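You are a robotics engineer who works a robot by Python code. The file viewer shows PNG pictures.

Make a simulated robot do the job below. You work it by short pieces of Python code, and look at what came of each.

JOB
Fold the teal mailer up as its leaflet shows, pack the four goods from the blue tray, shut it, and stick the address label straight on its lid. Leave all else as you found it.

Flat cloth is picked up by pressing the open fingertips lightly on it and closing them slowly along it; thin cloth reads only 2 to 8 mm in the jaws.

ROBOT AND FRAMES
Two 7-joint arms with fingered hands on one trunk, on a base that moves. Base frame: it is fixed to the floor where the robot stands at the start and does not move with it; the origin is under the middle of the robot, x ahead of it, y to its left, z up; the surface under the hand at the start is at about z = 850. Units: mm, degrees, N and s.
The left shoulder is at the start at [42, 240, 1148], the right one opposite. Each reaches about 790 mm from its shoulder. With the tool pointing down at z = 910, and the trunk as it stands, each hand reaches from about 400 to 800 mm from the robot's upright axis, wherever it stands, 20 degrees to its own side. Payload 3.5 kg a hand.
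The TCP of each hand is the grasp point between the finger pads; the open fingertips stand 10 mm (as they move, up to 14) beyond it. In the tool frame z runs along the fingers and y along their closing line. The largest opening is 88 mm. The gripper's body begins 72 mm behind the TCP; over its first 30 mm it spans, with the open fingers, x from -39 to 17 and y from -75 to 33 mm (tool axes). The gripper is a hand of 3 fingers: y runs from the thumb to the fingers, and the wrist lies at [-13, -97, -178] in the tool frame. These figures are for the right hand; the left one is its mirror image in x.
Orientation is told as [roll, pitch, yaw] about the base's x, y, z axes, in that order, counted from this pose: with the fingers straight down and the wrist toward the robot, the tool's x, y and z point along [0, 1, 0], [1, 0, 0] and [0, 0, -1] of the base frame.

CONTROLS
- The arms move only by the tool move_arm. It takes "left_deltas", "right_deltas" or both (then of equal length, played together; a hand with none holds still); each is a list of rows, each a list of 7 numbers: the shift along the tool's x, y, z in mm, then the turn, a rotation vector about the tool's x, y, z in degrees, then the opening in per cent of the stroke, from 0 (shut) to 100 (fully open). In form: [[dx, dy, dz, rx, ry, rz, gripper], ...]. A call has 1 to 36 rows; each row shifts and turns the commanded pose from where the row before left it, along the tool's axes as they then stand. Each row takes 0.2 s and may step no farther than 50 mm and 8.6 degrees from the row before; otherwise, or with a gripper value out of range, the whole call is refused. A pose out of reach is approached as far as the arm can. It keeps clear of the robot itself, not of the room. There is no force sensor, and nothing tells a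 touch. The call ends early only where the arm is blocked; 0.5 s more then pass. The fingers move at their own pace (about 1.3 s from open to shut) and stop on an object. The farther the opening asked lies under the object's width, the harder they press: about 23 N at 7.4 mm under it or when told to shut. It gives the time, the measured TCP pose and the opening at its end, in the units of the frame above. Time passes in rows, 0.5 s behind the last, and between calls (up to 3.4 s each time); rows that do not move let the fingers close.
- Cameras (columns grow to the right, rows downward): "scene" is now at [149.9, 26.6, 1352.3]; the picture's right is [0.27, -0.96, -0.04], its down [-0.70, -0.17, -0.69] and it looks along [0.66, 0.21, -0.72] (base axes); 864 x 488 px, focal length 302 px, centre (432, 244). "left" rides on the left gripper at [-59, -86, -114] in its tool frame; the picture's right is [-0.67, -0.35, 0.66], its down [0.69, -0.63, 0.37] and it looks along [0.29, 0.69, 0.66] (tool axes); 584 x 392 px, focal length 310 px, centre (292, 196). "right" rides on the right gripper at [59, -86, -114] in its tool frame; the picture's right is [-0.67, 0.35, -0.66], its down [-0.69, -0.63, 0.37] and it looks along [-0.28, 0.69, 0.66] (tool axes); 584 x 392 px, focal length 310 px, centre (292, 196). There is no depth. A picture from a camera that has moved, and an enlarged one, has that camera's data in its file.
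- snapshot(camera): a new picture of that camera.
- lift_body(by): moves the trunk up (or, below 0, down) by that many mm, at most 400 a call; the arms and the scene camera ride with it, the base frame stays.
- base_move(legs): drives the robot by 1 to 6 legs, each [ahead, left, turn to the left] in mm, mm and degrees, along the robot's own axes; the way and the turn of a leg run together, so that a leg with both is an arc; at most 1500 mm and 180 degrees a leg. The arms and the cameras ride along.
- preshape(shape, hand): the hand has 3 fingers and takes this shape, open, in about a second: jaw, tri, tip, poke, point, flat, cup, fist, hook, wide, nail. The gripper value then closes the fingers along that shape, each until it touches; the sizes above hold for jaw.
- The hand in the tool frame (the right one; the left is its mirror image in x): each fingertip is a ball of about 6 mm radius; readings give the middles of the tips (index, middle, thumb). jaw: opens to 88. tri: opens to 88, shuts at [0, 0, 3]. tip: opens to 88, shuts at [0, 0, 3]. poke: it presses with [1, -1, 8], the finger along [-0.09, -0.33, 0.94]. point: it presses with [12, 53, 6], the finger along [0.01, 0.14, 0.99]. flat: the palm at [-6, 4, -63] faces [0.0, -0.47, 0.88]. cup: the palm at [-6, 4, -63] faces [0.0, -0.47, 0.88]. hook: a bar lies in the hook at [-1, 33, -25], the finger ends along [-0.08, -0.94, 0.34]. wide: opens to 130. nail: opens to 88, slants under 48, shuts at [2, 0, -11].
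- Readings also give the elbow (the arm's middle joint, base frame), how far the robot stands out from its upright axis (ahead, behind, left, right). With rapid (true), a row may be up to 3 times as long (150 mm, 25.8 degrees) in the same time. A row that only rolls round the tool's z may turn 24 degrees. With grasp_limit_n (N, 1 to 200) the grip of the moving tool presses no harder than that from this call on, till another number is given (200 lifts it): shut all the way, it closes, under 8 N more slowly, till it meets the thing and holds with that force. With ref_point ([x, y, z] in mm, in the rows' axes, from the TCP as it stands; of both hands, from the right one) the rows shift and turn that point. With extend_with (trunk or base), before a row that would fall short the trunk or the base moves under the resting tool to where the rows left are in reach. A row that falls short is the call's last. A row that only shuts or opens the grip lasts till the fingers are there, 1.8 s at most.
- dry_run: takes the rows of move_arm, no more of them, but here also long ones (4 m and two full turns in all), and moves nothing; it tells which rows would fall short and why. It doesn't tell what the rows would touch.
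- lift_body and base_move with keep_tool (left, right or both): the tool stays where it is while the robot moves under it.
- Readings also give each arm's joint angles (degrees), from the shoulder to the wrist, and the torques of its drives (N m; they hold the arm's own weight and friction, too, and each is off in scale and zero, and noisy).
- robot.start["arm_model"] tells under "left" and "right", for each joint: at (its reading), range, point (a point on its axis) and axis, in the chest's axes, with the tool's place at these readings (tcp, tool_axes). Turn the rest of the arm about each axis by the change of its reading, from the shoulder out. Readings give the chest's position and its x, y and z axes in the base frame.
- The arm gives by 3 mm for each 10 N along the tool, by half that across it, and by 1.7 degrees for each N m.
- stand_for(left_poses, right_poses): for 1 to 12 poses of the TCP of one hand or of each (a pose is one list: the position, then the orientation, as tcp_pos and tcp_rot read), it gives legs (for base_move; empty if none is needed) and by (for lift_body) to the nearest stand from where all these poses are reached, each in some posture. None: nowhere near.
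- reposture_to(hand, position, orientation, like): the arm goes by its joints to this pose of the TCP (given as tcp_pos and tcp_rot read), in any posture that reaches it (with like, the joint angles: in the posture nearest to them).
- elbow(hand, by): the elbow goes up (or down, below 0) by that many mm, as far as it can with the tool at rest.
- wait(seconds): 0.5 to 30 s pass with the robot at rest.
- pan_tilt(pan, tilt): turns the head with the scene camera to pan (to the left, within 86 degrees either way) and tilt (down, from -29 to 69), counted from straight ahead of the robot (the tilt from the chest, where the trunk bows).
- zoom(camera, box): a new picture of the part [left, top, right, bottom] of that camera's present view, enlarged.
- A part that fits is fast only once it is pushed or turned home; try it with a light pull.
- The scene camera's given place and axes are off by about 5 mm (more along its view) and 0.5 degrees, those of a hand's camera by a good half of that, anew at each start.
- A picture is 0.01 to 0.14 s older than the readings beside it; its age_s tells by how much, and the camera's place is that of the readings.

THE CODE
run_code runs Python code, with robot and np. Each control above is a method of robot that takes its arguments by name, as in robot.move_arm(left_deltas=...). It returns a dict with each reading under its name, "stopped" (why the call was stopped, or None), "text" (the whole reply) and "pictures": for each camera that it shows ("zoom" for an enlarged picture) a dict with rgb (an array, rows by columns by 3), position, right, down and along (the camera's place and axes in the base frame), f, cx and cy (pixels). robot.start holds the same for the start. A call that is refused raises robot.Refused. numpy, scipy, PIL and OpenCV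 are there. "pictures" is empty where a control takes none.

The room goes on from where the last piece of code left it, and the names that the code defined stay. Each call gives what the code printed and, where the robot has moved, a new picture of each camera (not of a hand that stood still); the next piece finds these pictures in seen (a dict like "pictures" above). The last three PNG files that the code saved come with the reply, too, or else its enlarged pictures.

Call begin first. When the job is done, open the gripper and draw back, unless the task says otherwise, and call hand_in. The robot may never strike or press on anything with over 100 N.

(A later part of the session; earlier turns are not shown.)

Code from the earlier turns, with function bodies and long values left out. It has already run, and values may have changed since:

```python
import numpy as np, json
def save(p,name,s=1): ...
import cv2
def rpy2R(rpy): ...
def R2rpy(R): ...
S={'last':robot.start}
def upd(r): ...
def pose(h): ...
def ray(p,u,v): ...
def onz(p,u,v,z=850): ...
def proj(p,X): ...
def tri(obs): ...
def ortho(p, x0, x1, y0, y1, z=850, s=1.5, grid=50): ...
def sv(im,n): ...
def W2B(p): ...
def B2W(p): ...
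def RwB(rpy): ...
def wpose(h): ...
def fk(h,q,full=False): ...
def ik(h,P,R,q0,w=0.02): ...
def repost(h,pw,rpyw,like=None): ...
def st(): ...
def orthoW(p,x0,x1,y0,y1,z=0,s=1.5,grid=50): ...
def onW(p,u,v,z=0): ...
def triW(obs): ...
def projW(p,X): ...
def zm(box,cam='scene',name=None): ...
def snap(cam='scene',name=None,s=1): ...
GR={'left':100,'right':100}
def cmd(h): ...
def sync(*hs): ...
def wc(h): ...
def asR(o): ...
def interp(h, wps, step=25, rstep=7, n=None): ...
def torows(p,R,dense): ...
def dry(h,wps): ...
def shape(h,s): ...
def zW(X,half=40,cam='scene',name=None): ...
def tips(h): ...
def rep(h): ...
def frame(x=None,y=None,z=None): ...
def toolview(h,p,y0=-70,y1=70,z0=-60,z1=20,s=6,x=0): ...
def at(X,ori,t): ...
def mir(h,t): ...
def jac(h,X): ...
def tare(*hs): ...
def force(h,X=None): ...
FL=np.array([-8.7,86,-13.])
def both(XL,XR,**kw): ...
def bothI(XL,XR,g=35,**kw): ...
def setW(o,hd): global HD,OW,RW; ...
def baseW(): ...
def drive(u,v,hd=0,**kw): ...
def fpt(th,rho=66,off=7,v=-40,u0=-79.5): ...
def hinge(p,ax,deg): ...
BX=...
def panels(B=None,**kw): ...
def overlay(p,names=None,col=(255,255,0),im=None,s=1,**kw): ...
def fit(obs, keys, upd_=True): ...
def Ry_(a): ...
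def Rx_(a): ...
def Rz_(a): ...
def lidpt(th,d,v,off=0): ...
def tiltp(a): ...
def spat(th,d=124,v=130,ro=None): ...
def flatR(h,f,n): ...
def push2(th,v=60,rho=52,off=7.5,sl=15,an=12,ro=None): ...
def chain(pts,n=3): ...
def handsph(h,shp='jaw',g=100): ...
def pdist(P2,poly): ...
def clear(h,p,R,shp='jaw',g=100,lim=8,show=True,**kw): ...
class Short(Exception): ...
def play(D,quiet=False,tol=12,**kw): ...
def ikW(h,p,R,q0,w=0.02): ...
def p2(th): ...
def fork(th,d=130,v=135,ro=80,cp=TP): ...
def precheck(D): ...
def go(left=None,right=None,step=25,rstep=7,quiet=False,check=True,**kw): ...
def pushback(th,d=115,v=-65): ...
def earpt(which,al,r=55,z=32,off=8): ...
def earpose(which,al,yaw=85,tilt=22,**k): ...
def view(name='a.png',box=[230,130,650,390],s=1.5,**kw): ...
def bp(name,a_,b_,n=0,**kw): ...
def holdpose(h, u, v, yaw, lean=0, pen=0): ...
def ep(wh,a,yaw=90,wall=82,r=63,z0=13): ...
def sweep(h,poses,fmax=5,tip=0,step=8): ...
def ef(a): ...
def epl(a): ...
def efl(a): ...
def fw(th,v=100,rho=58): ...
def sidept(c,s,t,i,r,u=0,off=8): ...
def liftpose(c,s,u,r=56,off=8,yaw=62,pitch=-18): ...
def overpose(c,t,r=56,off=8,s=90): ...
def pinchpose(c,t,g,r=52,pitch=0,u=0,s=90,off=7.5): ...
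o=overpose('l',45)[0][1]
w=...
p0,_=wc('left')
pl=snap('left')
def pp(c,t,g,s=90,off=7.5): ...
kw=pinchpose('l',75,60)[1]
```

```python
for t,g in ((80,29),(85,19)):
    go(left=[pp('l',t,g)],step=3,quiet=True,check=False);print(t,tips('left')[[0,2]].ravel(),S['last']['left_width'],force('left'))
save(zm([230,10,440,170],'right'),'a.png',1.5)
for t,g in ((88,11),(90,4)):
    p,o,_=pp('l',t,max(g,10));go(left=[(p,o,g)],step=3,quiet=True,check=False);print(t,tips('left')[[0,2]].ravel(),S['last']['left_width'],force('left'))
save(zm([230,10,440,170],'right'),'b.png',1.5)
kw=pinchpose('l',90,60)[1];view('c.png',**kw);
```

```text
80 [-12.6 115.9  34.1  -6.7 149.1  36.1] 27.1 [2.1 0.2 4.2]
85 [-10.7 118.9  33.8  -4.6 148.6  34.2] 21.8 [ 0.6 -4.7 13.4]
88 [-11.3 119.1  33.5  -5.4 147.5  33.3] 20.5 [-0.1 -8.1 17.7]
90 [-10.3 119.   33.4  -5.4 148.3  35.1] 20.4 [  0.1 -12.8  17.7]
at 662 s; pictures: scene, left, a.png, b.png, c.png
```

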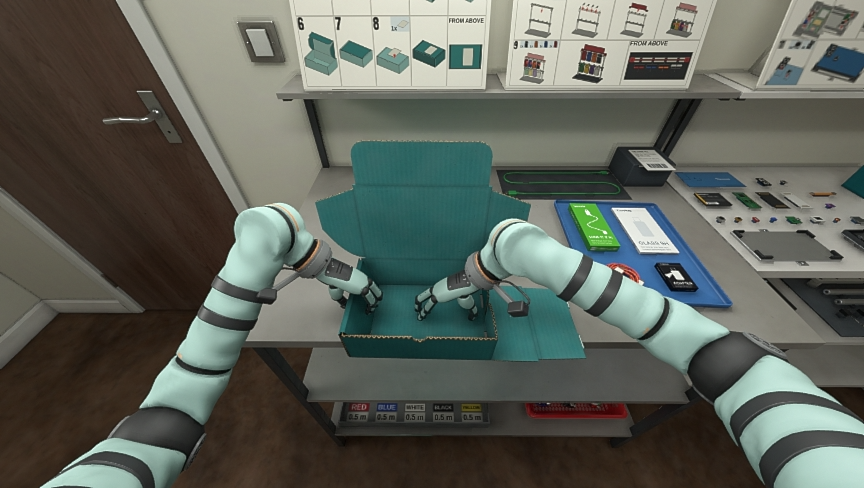

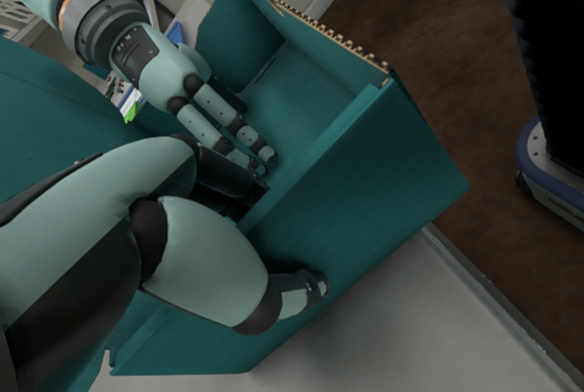

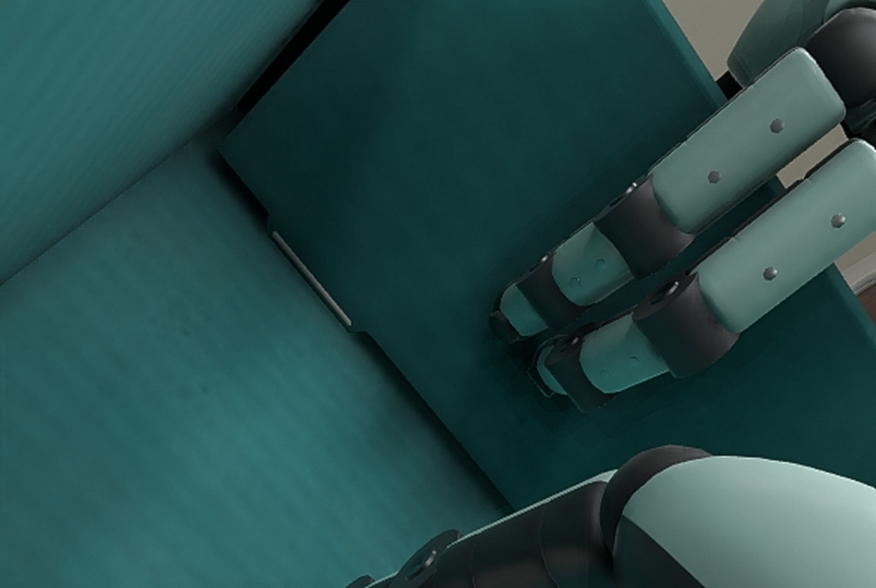

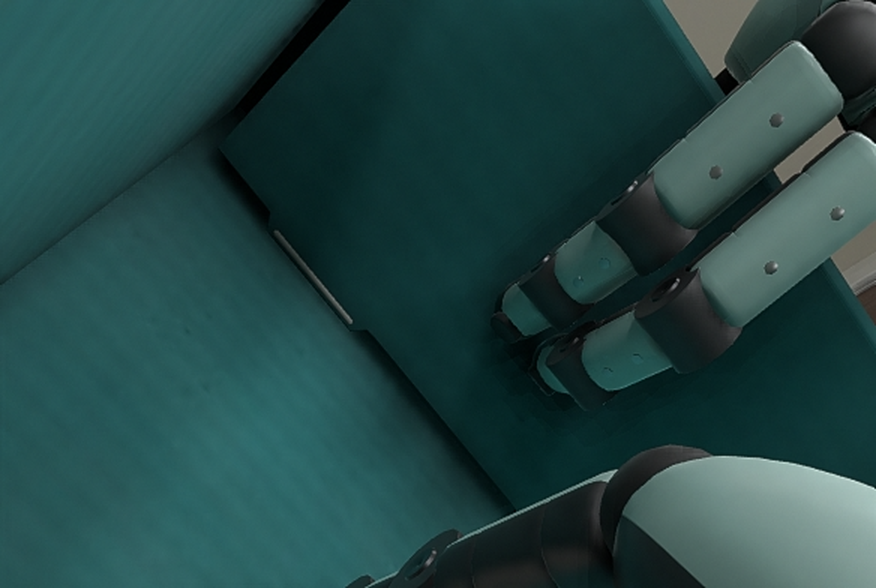

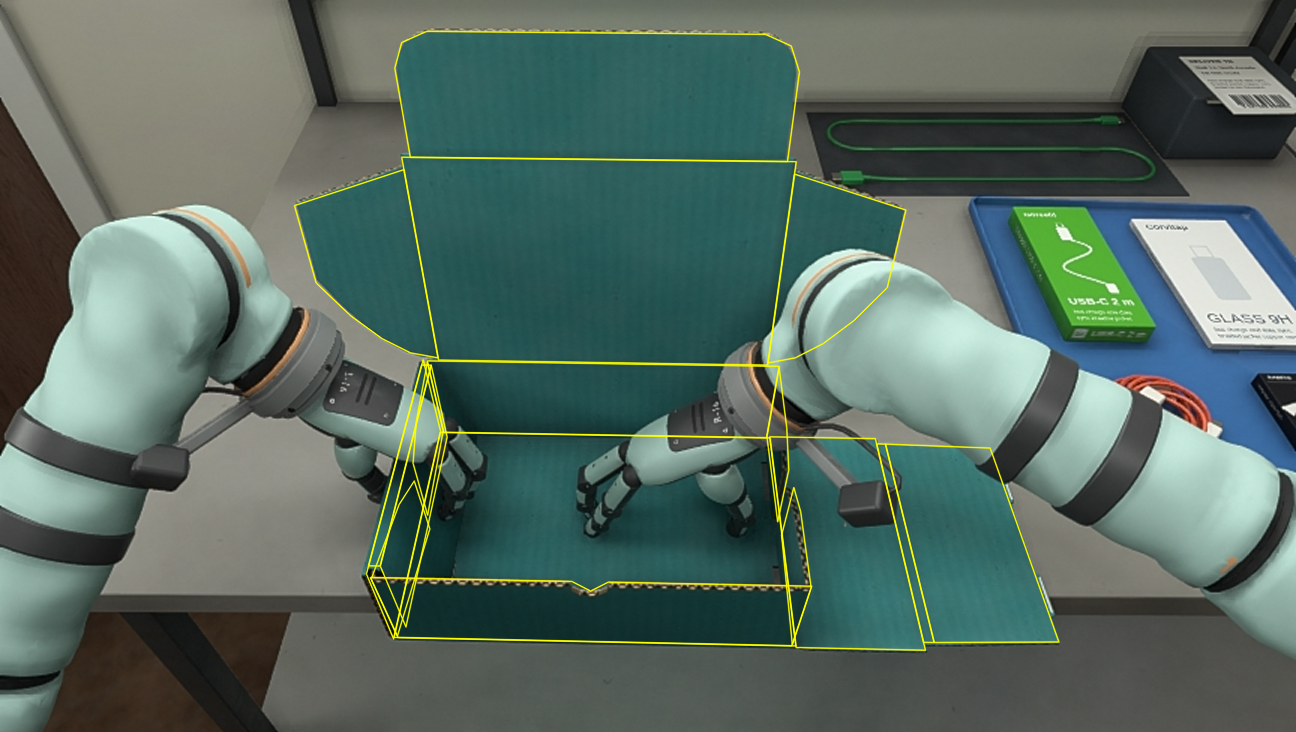

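```python
import inspect
print(BX)
st()
p=snap('scene'); save(p,'s.png',1.5)
p=snap('left'); save(p,'l.png',1.5)
p=snap('right'); save(p,'r.png',1.5)
```

```text
{'u': -4.6, 'v': 20.9, 'yaw': -1.1, 'z': 1, 'roll': 0, 'pitch': 0, 'f': 88, 'b': 89, 'lid': -4.5, 'tuck': 0, 'dl': 3, 'dr': 0, 'efl': 95, 'efr': 89, 'ebl': 92, 'ebr': 90, 'sl': 0, 'sr': 0, 'tl': 0, 'tr': 0, 'il': 0, 'ir': 0}
left W [ -6.  135.5  36.3] [  0.3  -0.5 -91.3] w 20.4 jaw q [  40.   24.   -9.   98.  113. -127.   -5.] elb [-226.  336.   79.]
right W [ -4.9 -25.6  11.6] [-0.4 -1.6 88. ] w 76.9 jaw q [ 56.  37. -47.  96. 102. -79. -10.] elb [-170. -356.  151.]
t 661.1 stopped None chest [-463.6    1.7  299.2]
at 665 s; pictures: s.png, l.png, r.png
```

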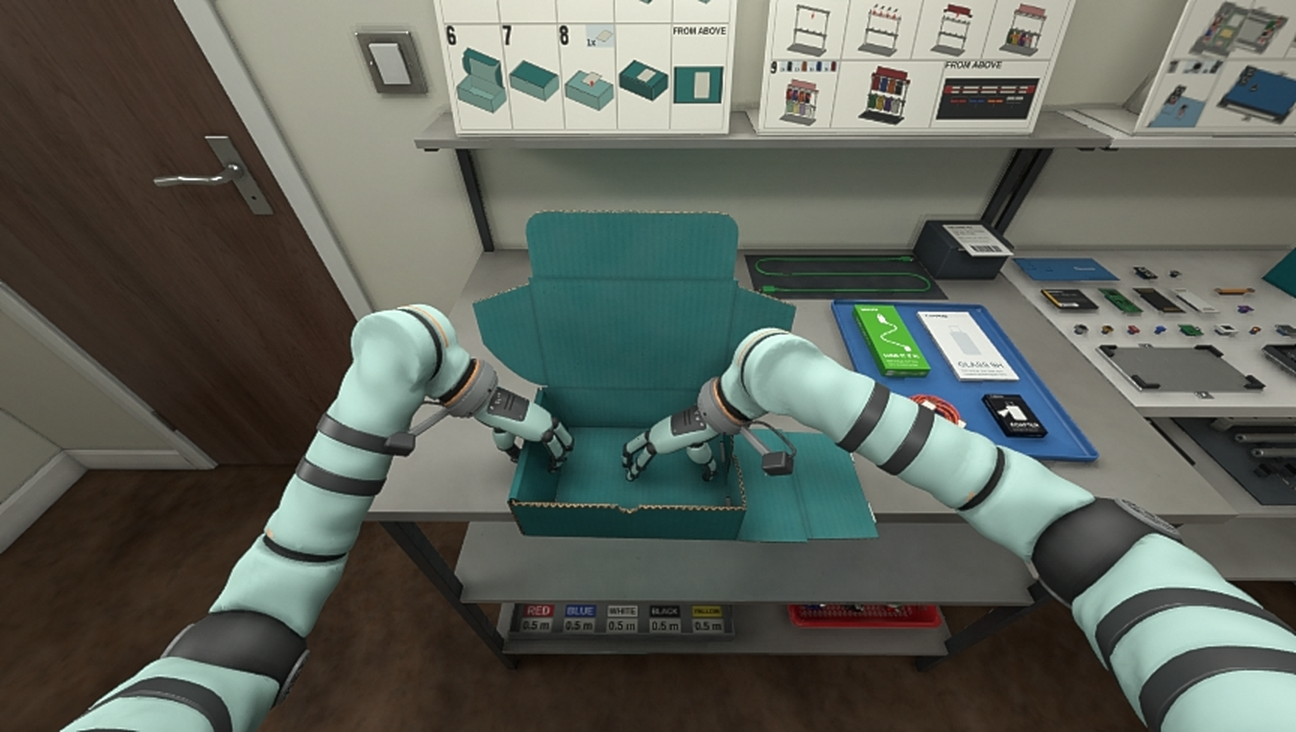

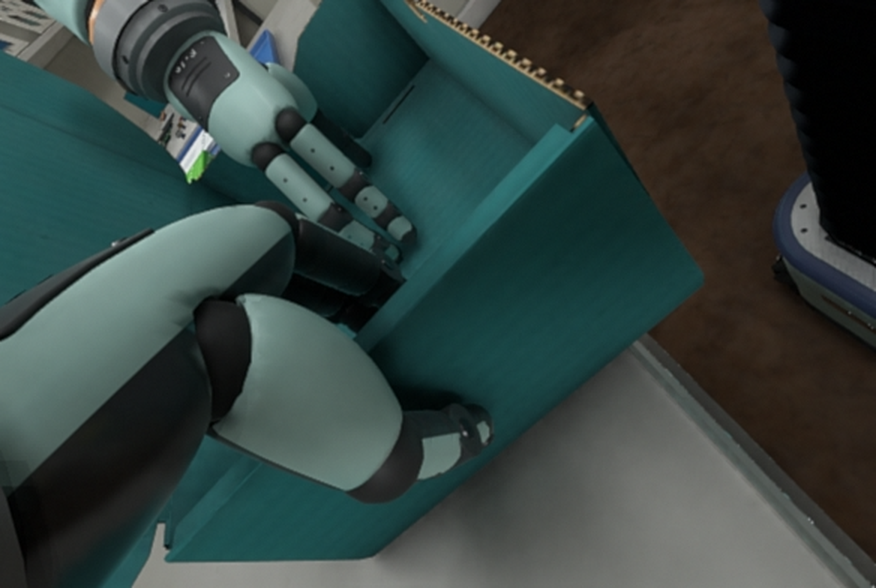

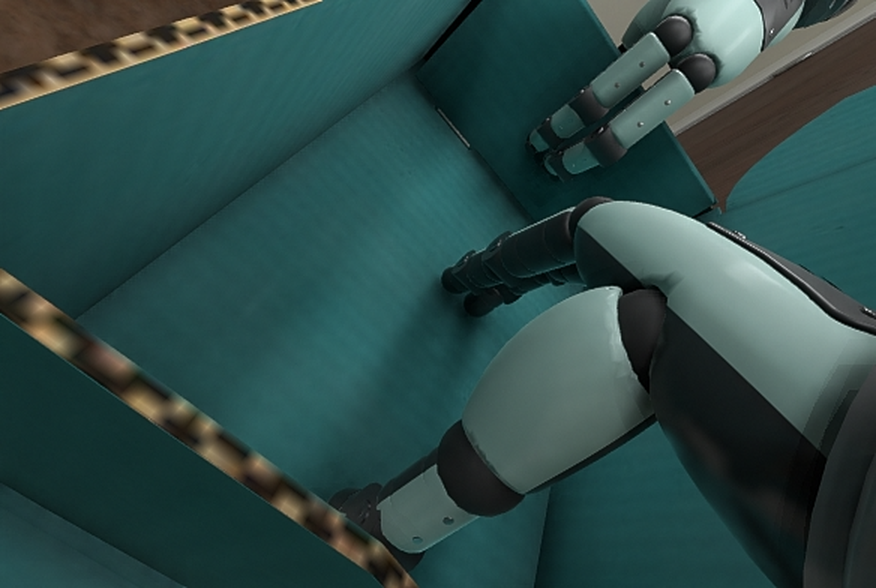

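```python
print(wc('left'),GR)
pz=zm([230,0,480,170],'right','z0.png')
p,R=wc('left')
go(left=[(p+[0,-1,5],R,4)],quiet=True); rep('left'); print(S['last']['left_width'],force('left'))
pz=zm([230,0,480,170],'right','z1.png')
```

```text
(array([ -4.3, 140.8,  30.5]), array([[ 1., -0.,  0.],
       [-0., -1.,  0.],
       [ 0.,  0., -1.]])) {'left': 4, 'right': 100}
cmd [ -4.3 139.8  35.5] at [ -6.1 137.   35.9] [  0.1  -0.4 -91.1] tips [ -4.3  16.    2.2   8.6  16.    2.3   0.3 -12.8   1.1] tz [33.8 33.7 34.7] tq [ 6.9  4.4  2.6  3.6 -0.9 -1.6 -0.1]
19.9 [ 3.1 -6.8  8.7]
at 669 s; pictures: scene, z0.png, z1.png
```

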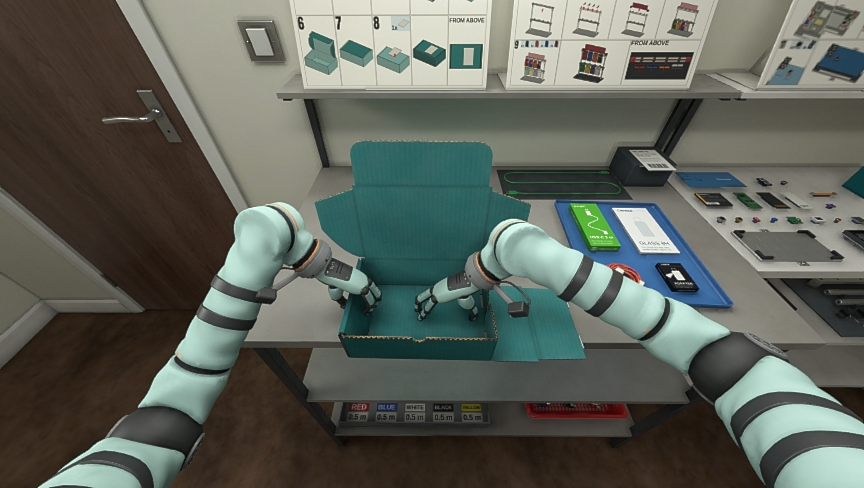

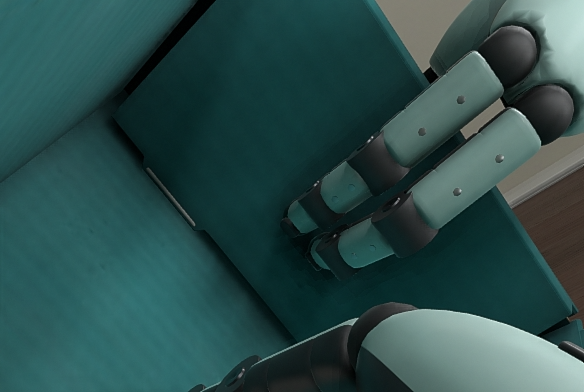

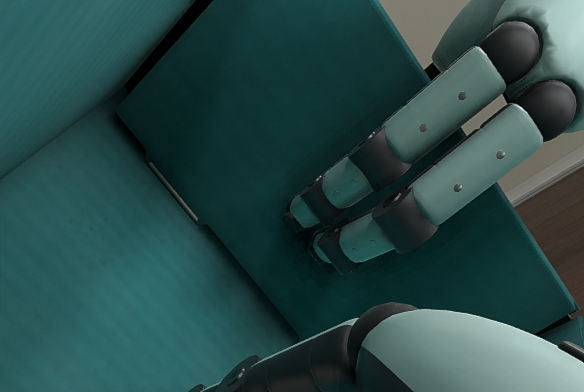

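```python
pz=zm([270,45,340,115],'right','z0.png')
p=snap('right')
im=overlay(p,names=['floor','il','sl','f','b'],s=2,sl=90,tl=90,il=90)
for sg in (1,-1):
    X=np.array([bp('floor',sg*26,115.5),bp('floor',sg*58,115.5),bp('floor',sg*58,119.5),bp('floor',sg*26,119.5)])
    cv2.polylines(im,[np.round(projW(p,X)*2).astype(np.int32)],True,(255,0,0),1)
sv(im,'a.png')
pz2=zm([300,250,520,375],'scene','z1.png')
```

```text
at 672 s; pictures: z0.png, a.png, z1.png
```

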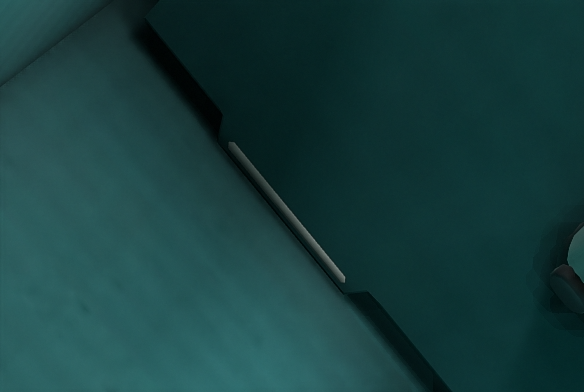

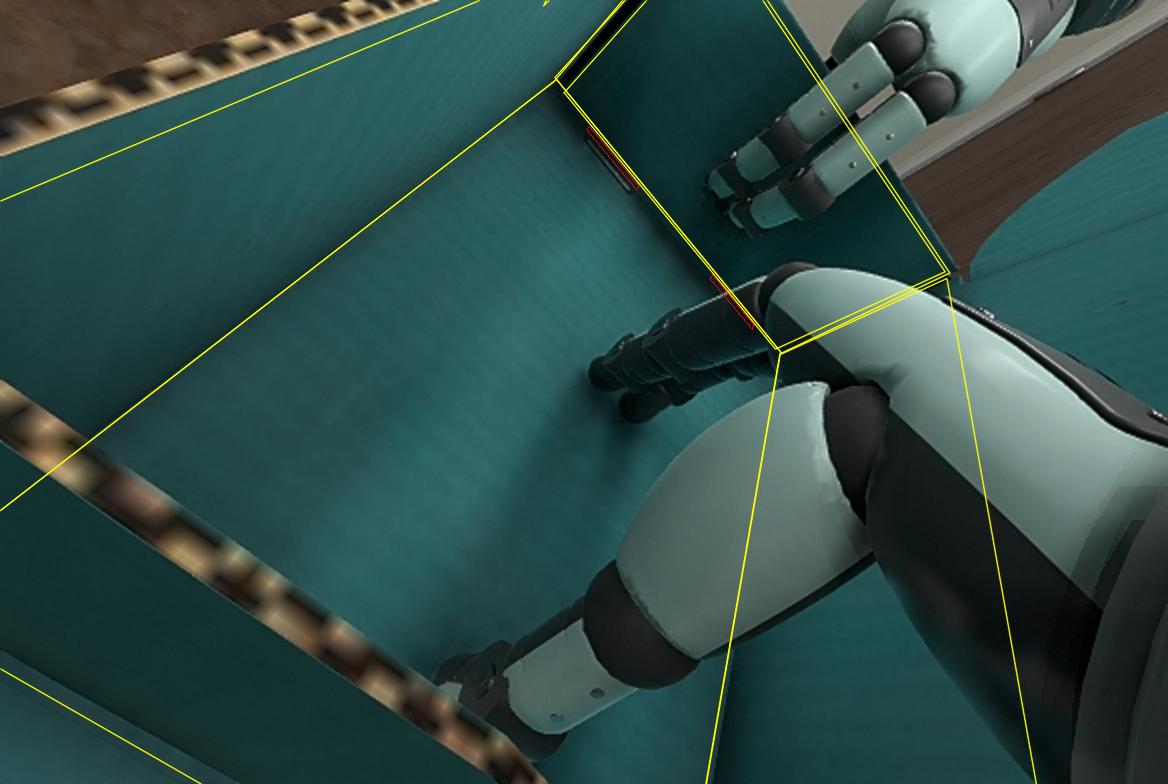

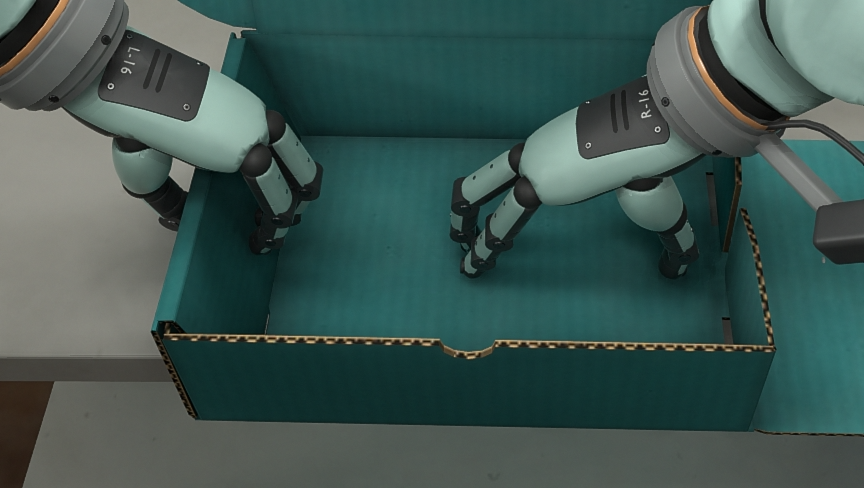

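```python
for nm,(x,y) in dict(inner_back=(303,135),inner_mid=(283,250),lslot=(267,315),lslot2=(267,333),rslotb0=(707,172),rslotb1=(713,172),rslotb2=(713,248),rslotf0=(722,318),rslotf1=(731,318)).items():
    print(nm,onW(pz2,x,y,2))
for nm,(x,y) in dict(fl=(196,419),fr=(752,430)).items(): print(nm,onW(pz2,x,y,0))
for nm,(x,y) in dict(tl0=(152,331),tl1=(175,321),tlb0=(231,38),tlb1=(246,38),tr=(774,348)).items(): print(nm,onW(pz2,x,y,80))
for nm,(x,y) in dict(a=(220,137),b=(345,293),c=(232,143),d=(345,280)).items(): print(nm,onW(pz,x,y,2))
print(tips('left'))
pz3=zm([330,285,385,345],'scene','z1.png')
pz4=zm([200,180,400,330],'left','z2.png')
```

```text
inner_back [ 74.3 120.4   2. ]
inner_mid [  2.6 120.7   2. ]
lslot [-33.  123.1   2. ]
lslot2 [-42.4 121.6   2. ]
rslotb0 [ 50.6 -94.4   2. ]
rslotb1 [ 50.6 -97.6   2. ]
rslotb2 [  4.4 -92.2   2. ]
rslotf0 [-33.9 -92.1   2. ]
rslotf1 [-33.9 -96.3   2. ]
fl [-83.1 147.1   0. ]
fr [-87.4 -99.1   0. ]
tl0 [-84.8 149.   80. ]
tl1 [-80.4 140.8  80. ]
tlb0 [ 73.1 145.7  80. ]
tlb1 [ 73.1 138.3  80. ]
tr [-91.3 -96.1  80. ]
a [-58.5 128.7   2. ]
b [-30.3 126.9   2. ]
c [-56.7 130.3   2. ]
d [-31.3 129.5   2. ]
[[-10.7 121.1  33.8]
 [  2.2 120.8  33.7]
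 [ -5.6 149.8  34.7]]
at 675 s; pictures: z1.png, z2.png
```

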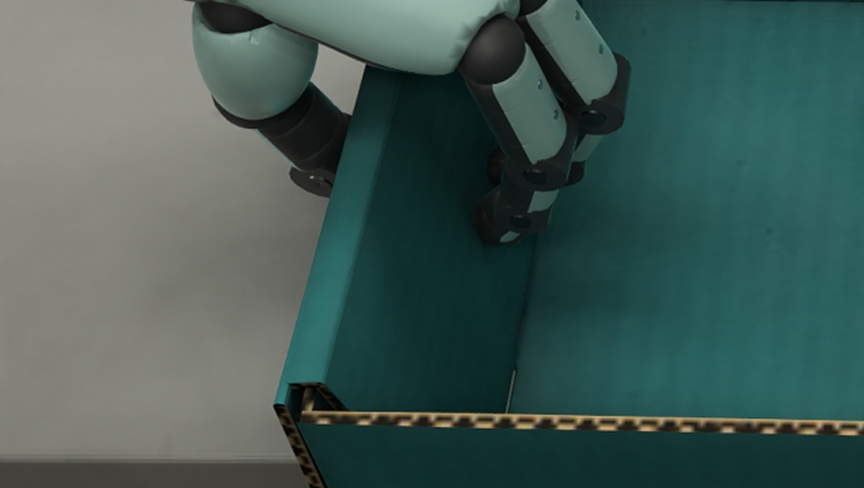

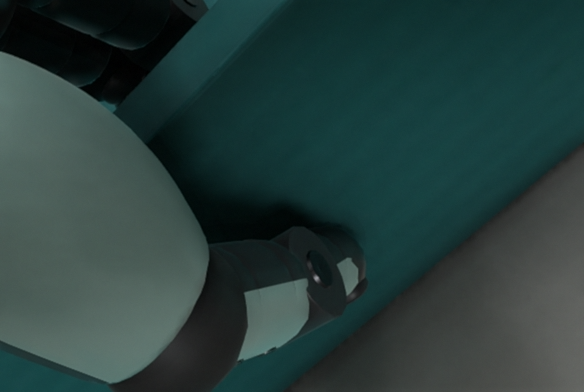

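```python
p,R=wc('left')
go(left=[(p+[0,-2,4],R,0)],quiet=True); rep('left'); print(S['last']['left_width'],force('left'))
pz=zm([230,0,480,170],'right','z0.png')
pz=zm([545,280,600,370],'scene','z1.png')
```

```text
cmd [ -4.3 137.8  39.5] at [ -4.8 138.5  37.2] [  0.   0. -91.] tips [ -1.6   9.5   0.8   9.2  11.2   1.6   1.7 -11.1   1.2] tz [36.4 35.6 36. ] tq [11.8  2.6  4.2  6.2  0.9  1.  -0. ]
15.3 [ 0.3  2.9 -2.8]
at 678 s; pictures: scene, left, z0.png, z1.png
```

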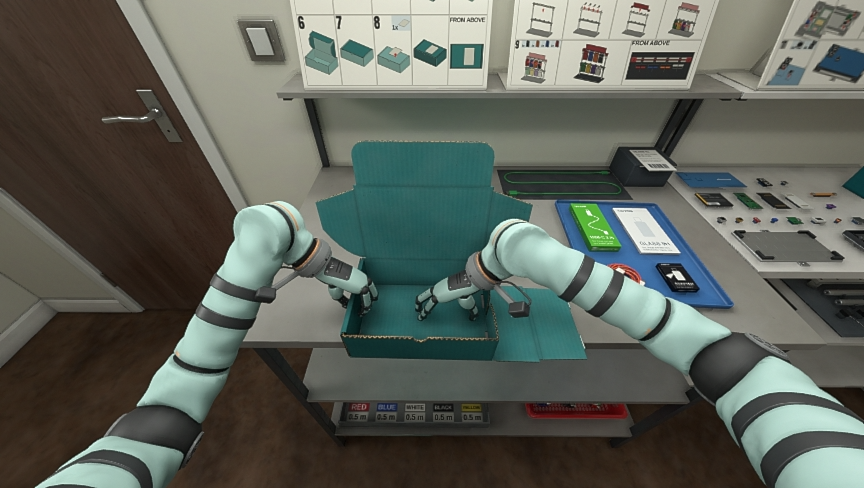

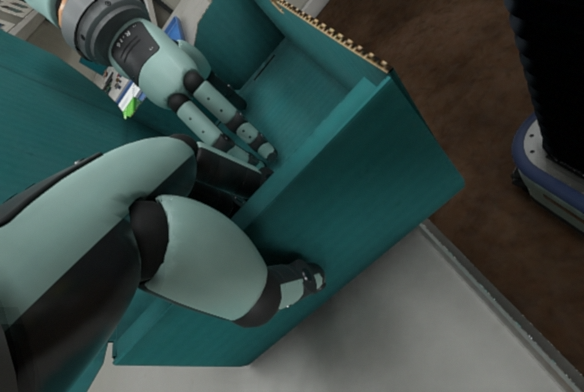

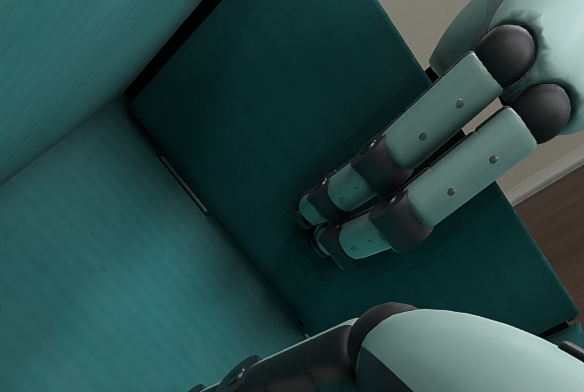

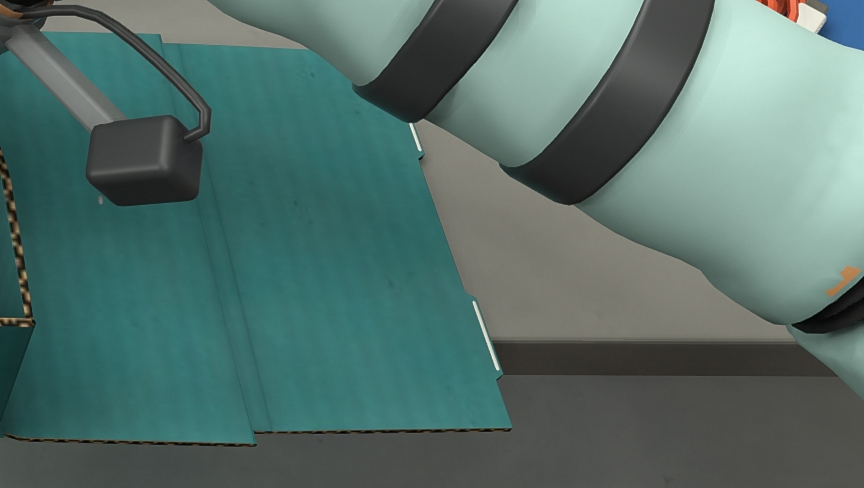

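```python
pz=zm([275,40,345,110],'right','z0.png')
pz2=zm([300,250,520,375],'scene','z1.png')
pz3=zm([330,285,385,345],'scene','z2.png')
```

```text
at 682 s; pictures: z0.png, z1.png, z2.png
```

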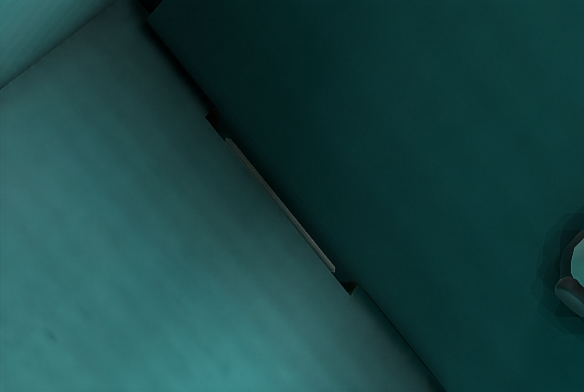

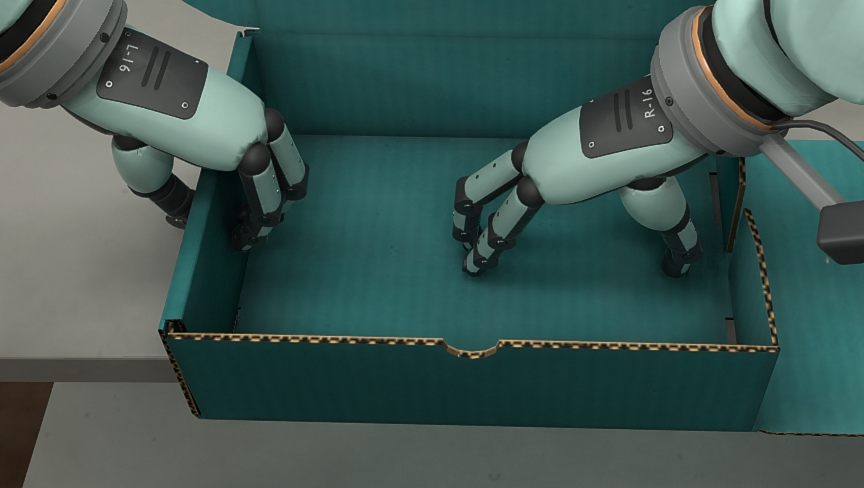

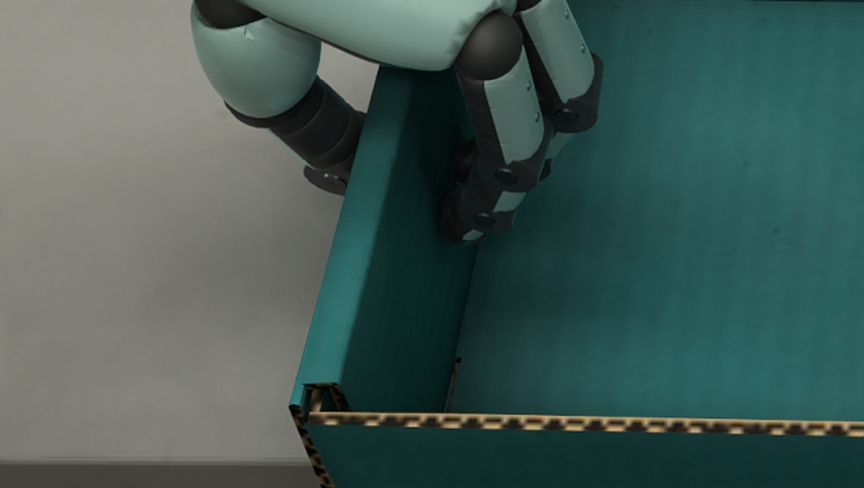

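```python
p,R=wc('left')
go(left=[(p+[0,0,-6],R,0)],quiet=True); rep('left'); print(S['last']['left_width'],force('left'))
pz=zm([275,40,345,110],'right','z0.png')
go(left=[(p+[0,0,-3],R,0),(p+[0,0,-3],R,15),(p+[0,0,-3],R,30),(p+[0,0,-3],R,45)],quiet=True); rep('left')
pz=zm([275,40,345,110],'right','z1.png')
pz3=zm([330,285,385,345],'scene','z2.png')
```

```text
cmd [ -4.3 137.8  33.5] at [ -5.  138.4  37.2] [  0.3  -0.1 -91. ] tips [-6.4  6.9  2.2  9.2  7.6  1.7  0.6 -8.5  1.9] tz [35.  35.6 35.3] tq [ 7.1  1.2 -0.3  2.9  0.4  0.1 -0. ]
7.1 [ 3.1  5.6 12.5]
cmd [ -4.3 137.8  36.5] at [ -7.3 138.2  33.8] [  0.1   0.  -91.1] tips [ -5.2  25.6   3.3   9.6  25.4   3.2   0.3 -27.3   1.6] tz [30.5 30.6 32.2] tq [10.5  2.6  3.5  5.2  0.4  0.3 -0. ]
at 688 s; pictures: scene, left, z0.png, z1.png, z2.png
```

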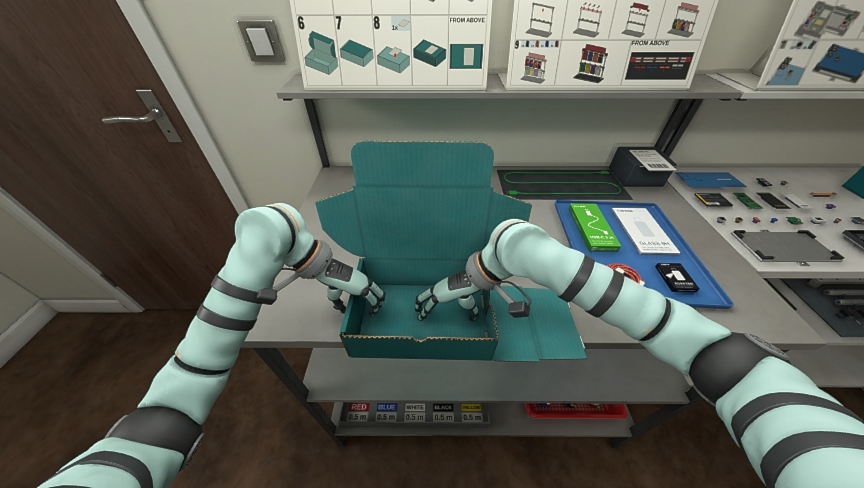

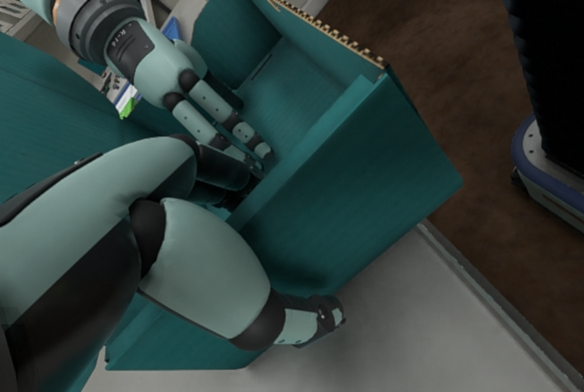

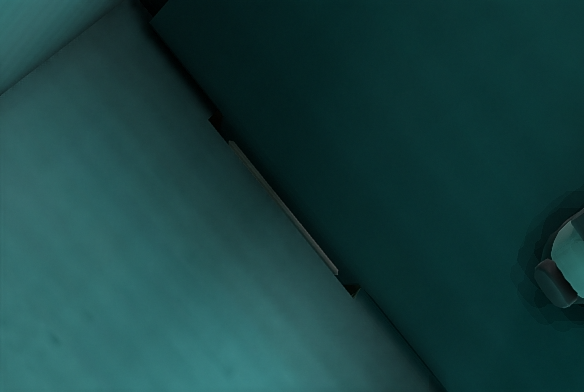

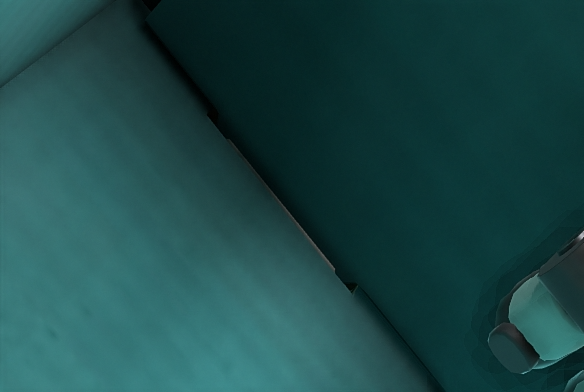

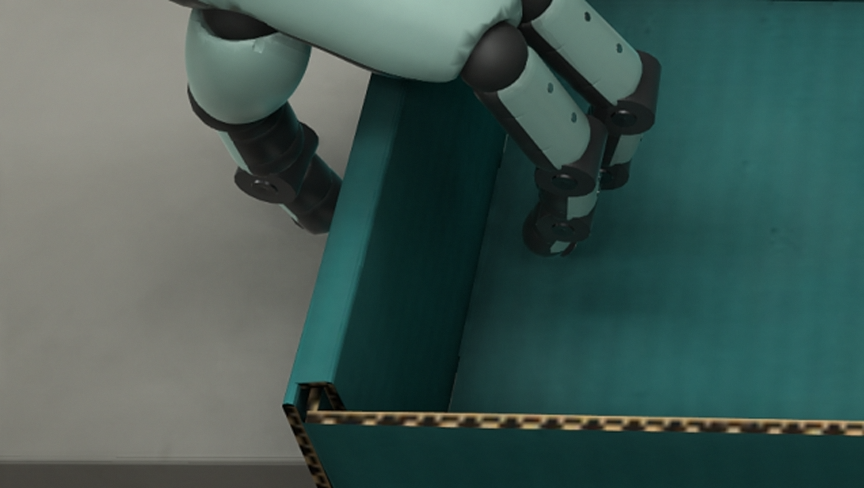

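```python
BX.update(sl=90,tl=90,il=90)
pl,Rl=wc('left');pr,Rr=wc('right')
go(left=[(pl+[0,0,30],Rl,45),(pl+[0,0,95],Rl,60)],right=[(pr+[0,0,20],Rr,100),(pr+[0,0,125],Rr,100)],quiet=True)
st()
pz=view('a.png',[280,200,620,392],1.5)
for s,u,off in [(0,-67,22),(0,-67,8),(4,-67,8),(9,-67,8),(15,-60,8),(22,-45,8),(30,-25,8),(42,0,8),(54,0,8),(66,0,8),(78,0,8),(88,0,8)]:
    (p,o),kw=liftpose('r',s,u,off=off);print(s,p,o,end=' ');clear('right',p,o,'flat',100,8,**kw)
```

```text
left W [ -5.3 137.2 129.7] [  0.    0.  -91.1] w 51.2 jaw q [  52.   34.  -13.  102.  128. -129.    9.] elb [-185.  370.  141.]
right W [ -5.4 -26.7 131.8] [-0.2 -0.9 88.1] w 83.0 jaw q [ 69.  43. -44. 102. 116. -88.   3.] elb [-141. -363.  224.]
t 691.9 stopped None chest [-460.1    2.3  298.7]
0 [-120.9 -306.9  -59.9] [0, -18, 62] {'middle-ir': 3}
0 [-120.9 -306.9  -45.9] [0, -18, 62] {'index-ir': 6, 'middle-ir': -7}
4 [-120.9 -307.2  -31.9] [0, -18, 62] {'index-ir': 6, 'middle-ir': -6}
9 [-120.8 -305.4  -14.4] [0, -18, 62] {'index-ir': 6, 'middle-ir': -3}
15 [-113.7 -300.3    5.9] [0, -18, 62] {'index-ir': 0, 'middle-ir': 0}
22 [ -98.5 -290.4   28.2] [0, -18, 62] {'index-ir': -3, 'middle-ir': 1}
30 [ -78.3 -275.8   49.1] [0, -18, 62] {'index-ir': -2, 'middle-ir': 1}
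42 [ -52.9 -255.8   69.9] [0, -18, 62] {'index-ir': -2, 'middle-ir': 1}
54 [ -52.4 -231.4   85.9] [0, -18, 62] {'index-ir': -1, 'middle-ir': 1}
66 [ -51.9 -204.3   96.6] [0, -18, 62] {'index-ir': 0, 'middle-ir': 1}
78 [ -51.3 -175.5  101.4] [0, -18, 62] {'index-ir': 0, 'middle-ir': 1}
88 [ -50.9 -151.2  100.7] [0, -18, 62] {'index-ir': 1, 'middle-ir': 1}
at 692 s; pictures: scene, right, left, a.png
```

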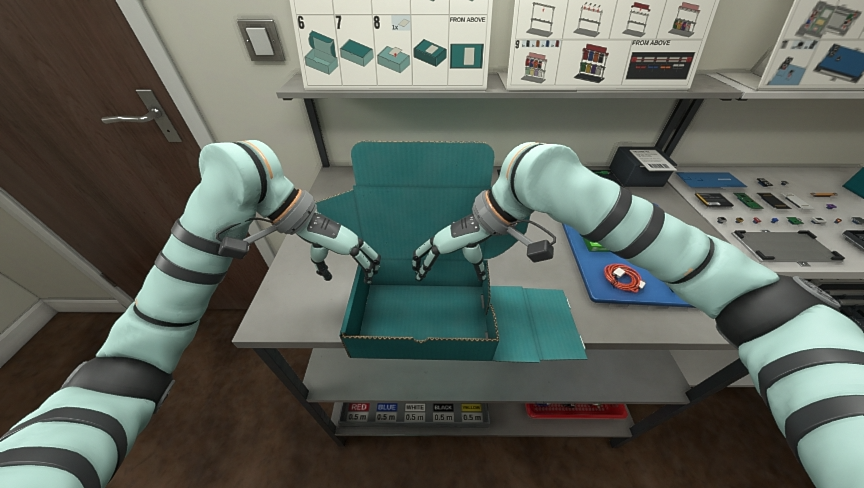

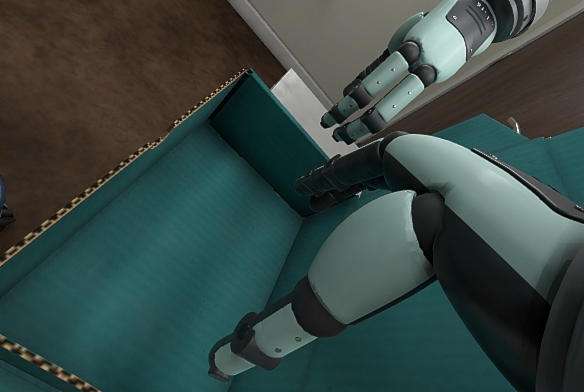

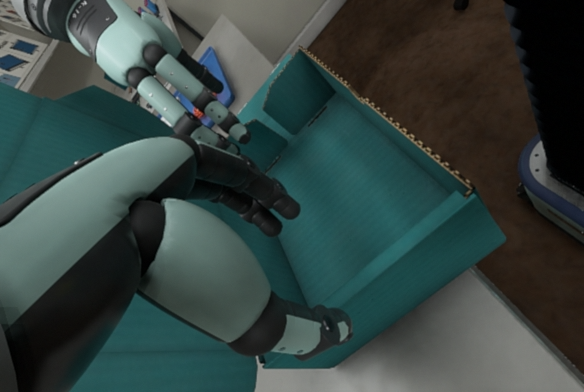

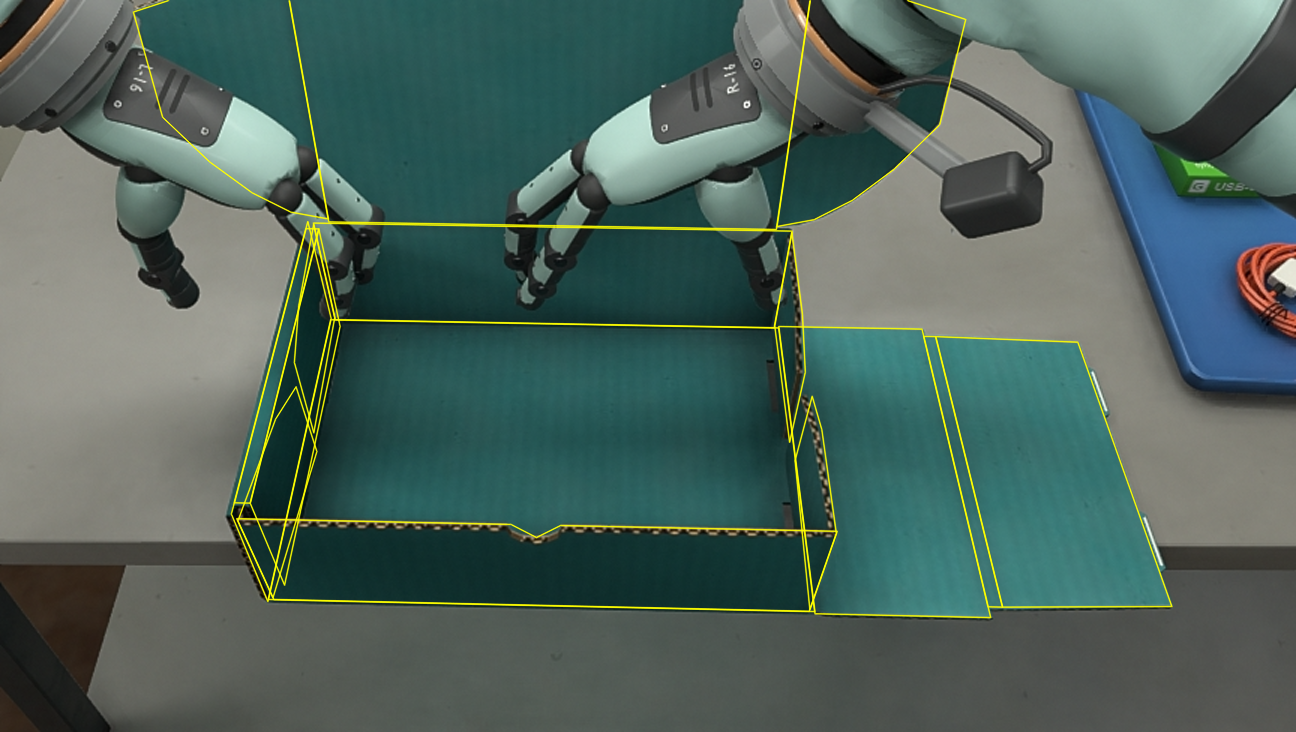

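```python
p,R=holdpose('left',-5,67,-90,0,6)
print(p);clear('left',p,R,'jaw',100,10)
pu=p+[0,0,120]
go(left=[(pu,R,100),(p+[0,0,12],R,100)],right=[([-60,-220,150],[0,-5,70],100)],quiet=True)
tare('left')
go(left=[(p,R,100)],quiet=True);rep('left');print(force('left'))
shape('right','flat')
(p0,o),kw=liftpose('r',0,-67,off=22)
wps=[(p0+[-40,-10,150],o,100),(p0+[-35,-5,60],o,100),(p0+[-35,-5,0],o,100),(p0,o,100)]
for w in wps: clear('right',w[0],w[1],'flat',100,12)
print(dry('right',wps))
```

```text
[-5.  67.   5.6]
{'thumb-floor': -5, 'index-floor': -5, 'middle-floor': -5, 'thumb-TABLE': -3, 'index-TABLE': -3, 'middle-TABLE': -3}
cmd [-5.  67.   5.6] at [-6.3 68.6 10.2] [  0.1  -1.6 -90.2] tips [ -5.3  50.3   2.2   8.3  51.2   2.6   1.5 -50.1   1.8] tz [9.4 9.  7. ] tq [ 4.9  1.4 -0.1  2.2 -1.1 -1.2 -0.1]
[-1.7  0.2 16.2]
{}
{}
{}
{'middle-ir': 3}
every row is in reach
right fingertips at the last pose, as now bent (base frame): [[215.0, 307.0, 831.0], [235.0, 311.0, 831.0], [171.0, 278.0, 839.0]]
at 696 s; pictures: scene, right, left
```

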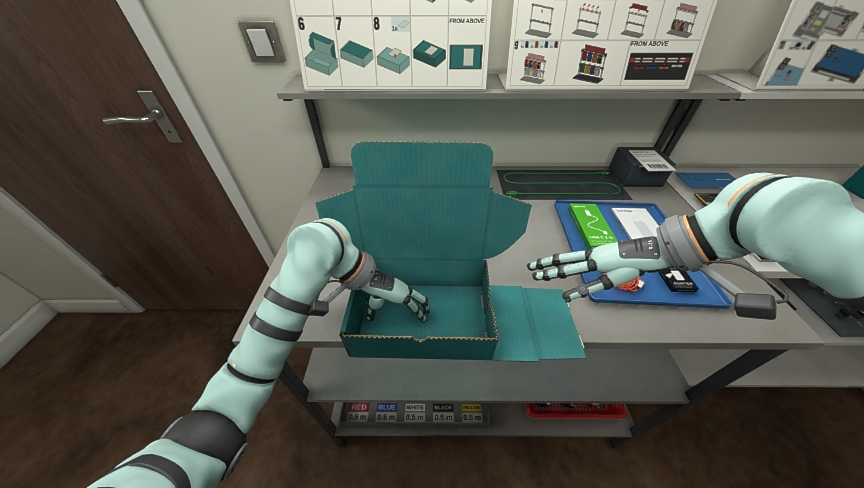

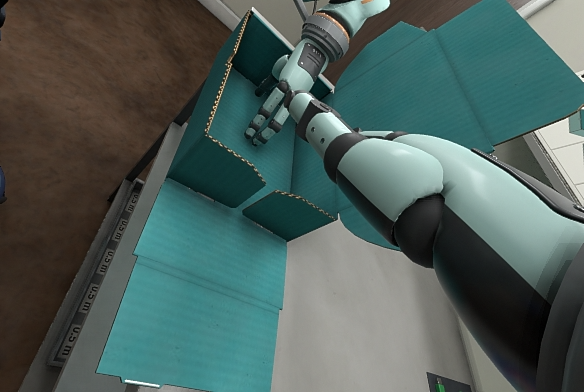

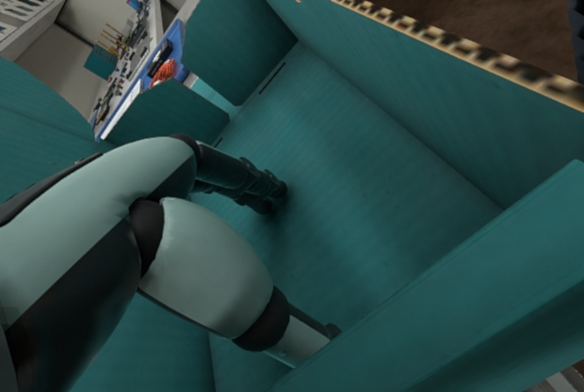

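```python
go(right=wps[:3],quiet=True);st()
go(right=wps[3:],step=10,quiet=True);rep('right');print(tips('right'))
pz=view('a.png',[440,230,780,422],1.3)
```

```text
left W [-6.9 68.6 12.5] [  0.2  -1.6 -90.2] w 79.7 jaw q [  40.   15.  -14.   95.  100. -120.   -8.] elb [-227.  289.   68.]
right W [-153.3 -314.4  -58. ] [ -0.2 -17.9  62.3] w 0.2 flat q [-16.  51.   7. 113. 119. -68. -51.] elb [-496. -469.  120.]
t 700.5 stopped None chest [-463.2    1.6  301.2]
cmd [-120.9 -306.9  -59.9] at [-118.8 -307.5  -56.3] [ -0.1 -17.9  62.3] tips [  8.7  80.2 -20.4  -8.7  89.5 -14.7  33.9  47.1 -38.4] tz [-12.3 -14.8  -5.3] tq [ 3.5  8.7  4.9  2.5  0.5  0.4 -0.1]
[[ -94.  -241.4  -12.3]
 [ -73.6 -240.1  -14.8]
 [-133.5 -262.4   -5.3]]
at 703 s; pictures: scene, right, left, a.png
```

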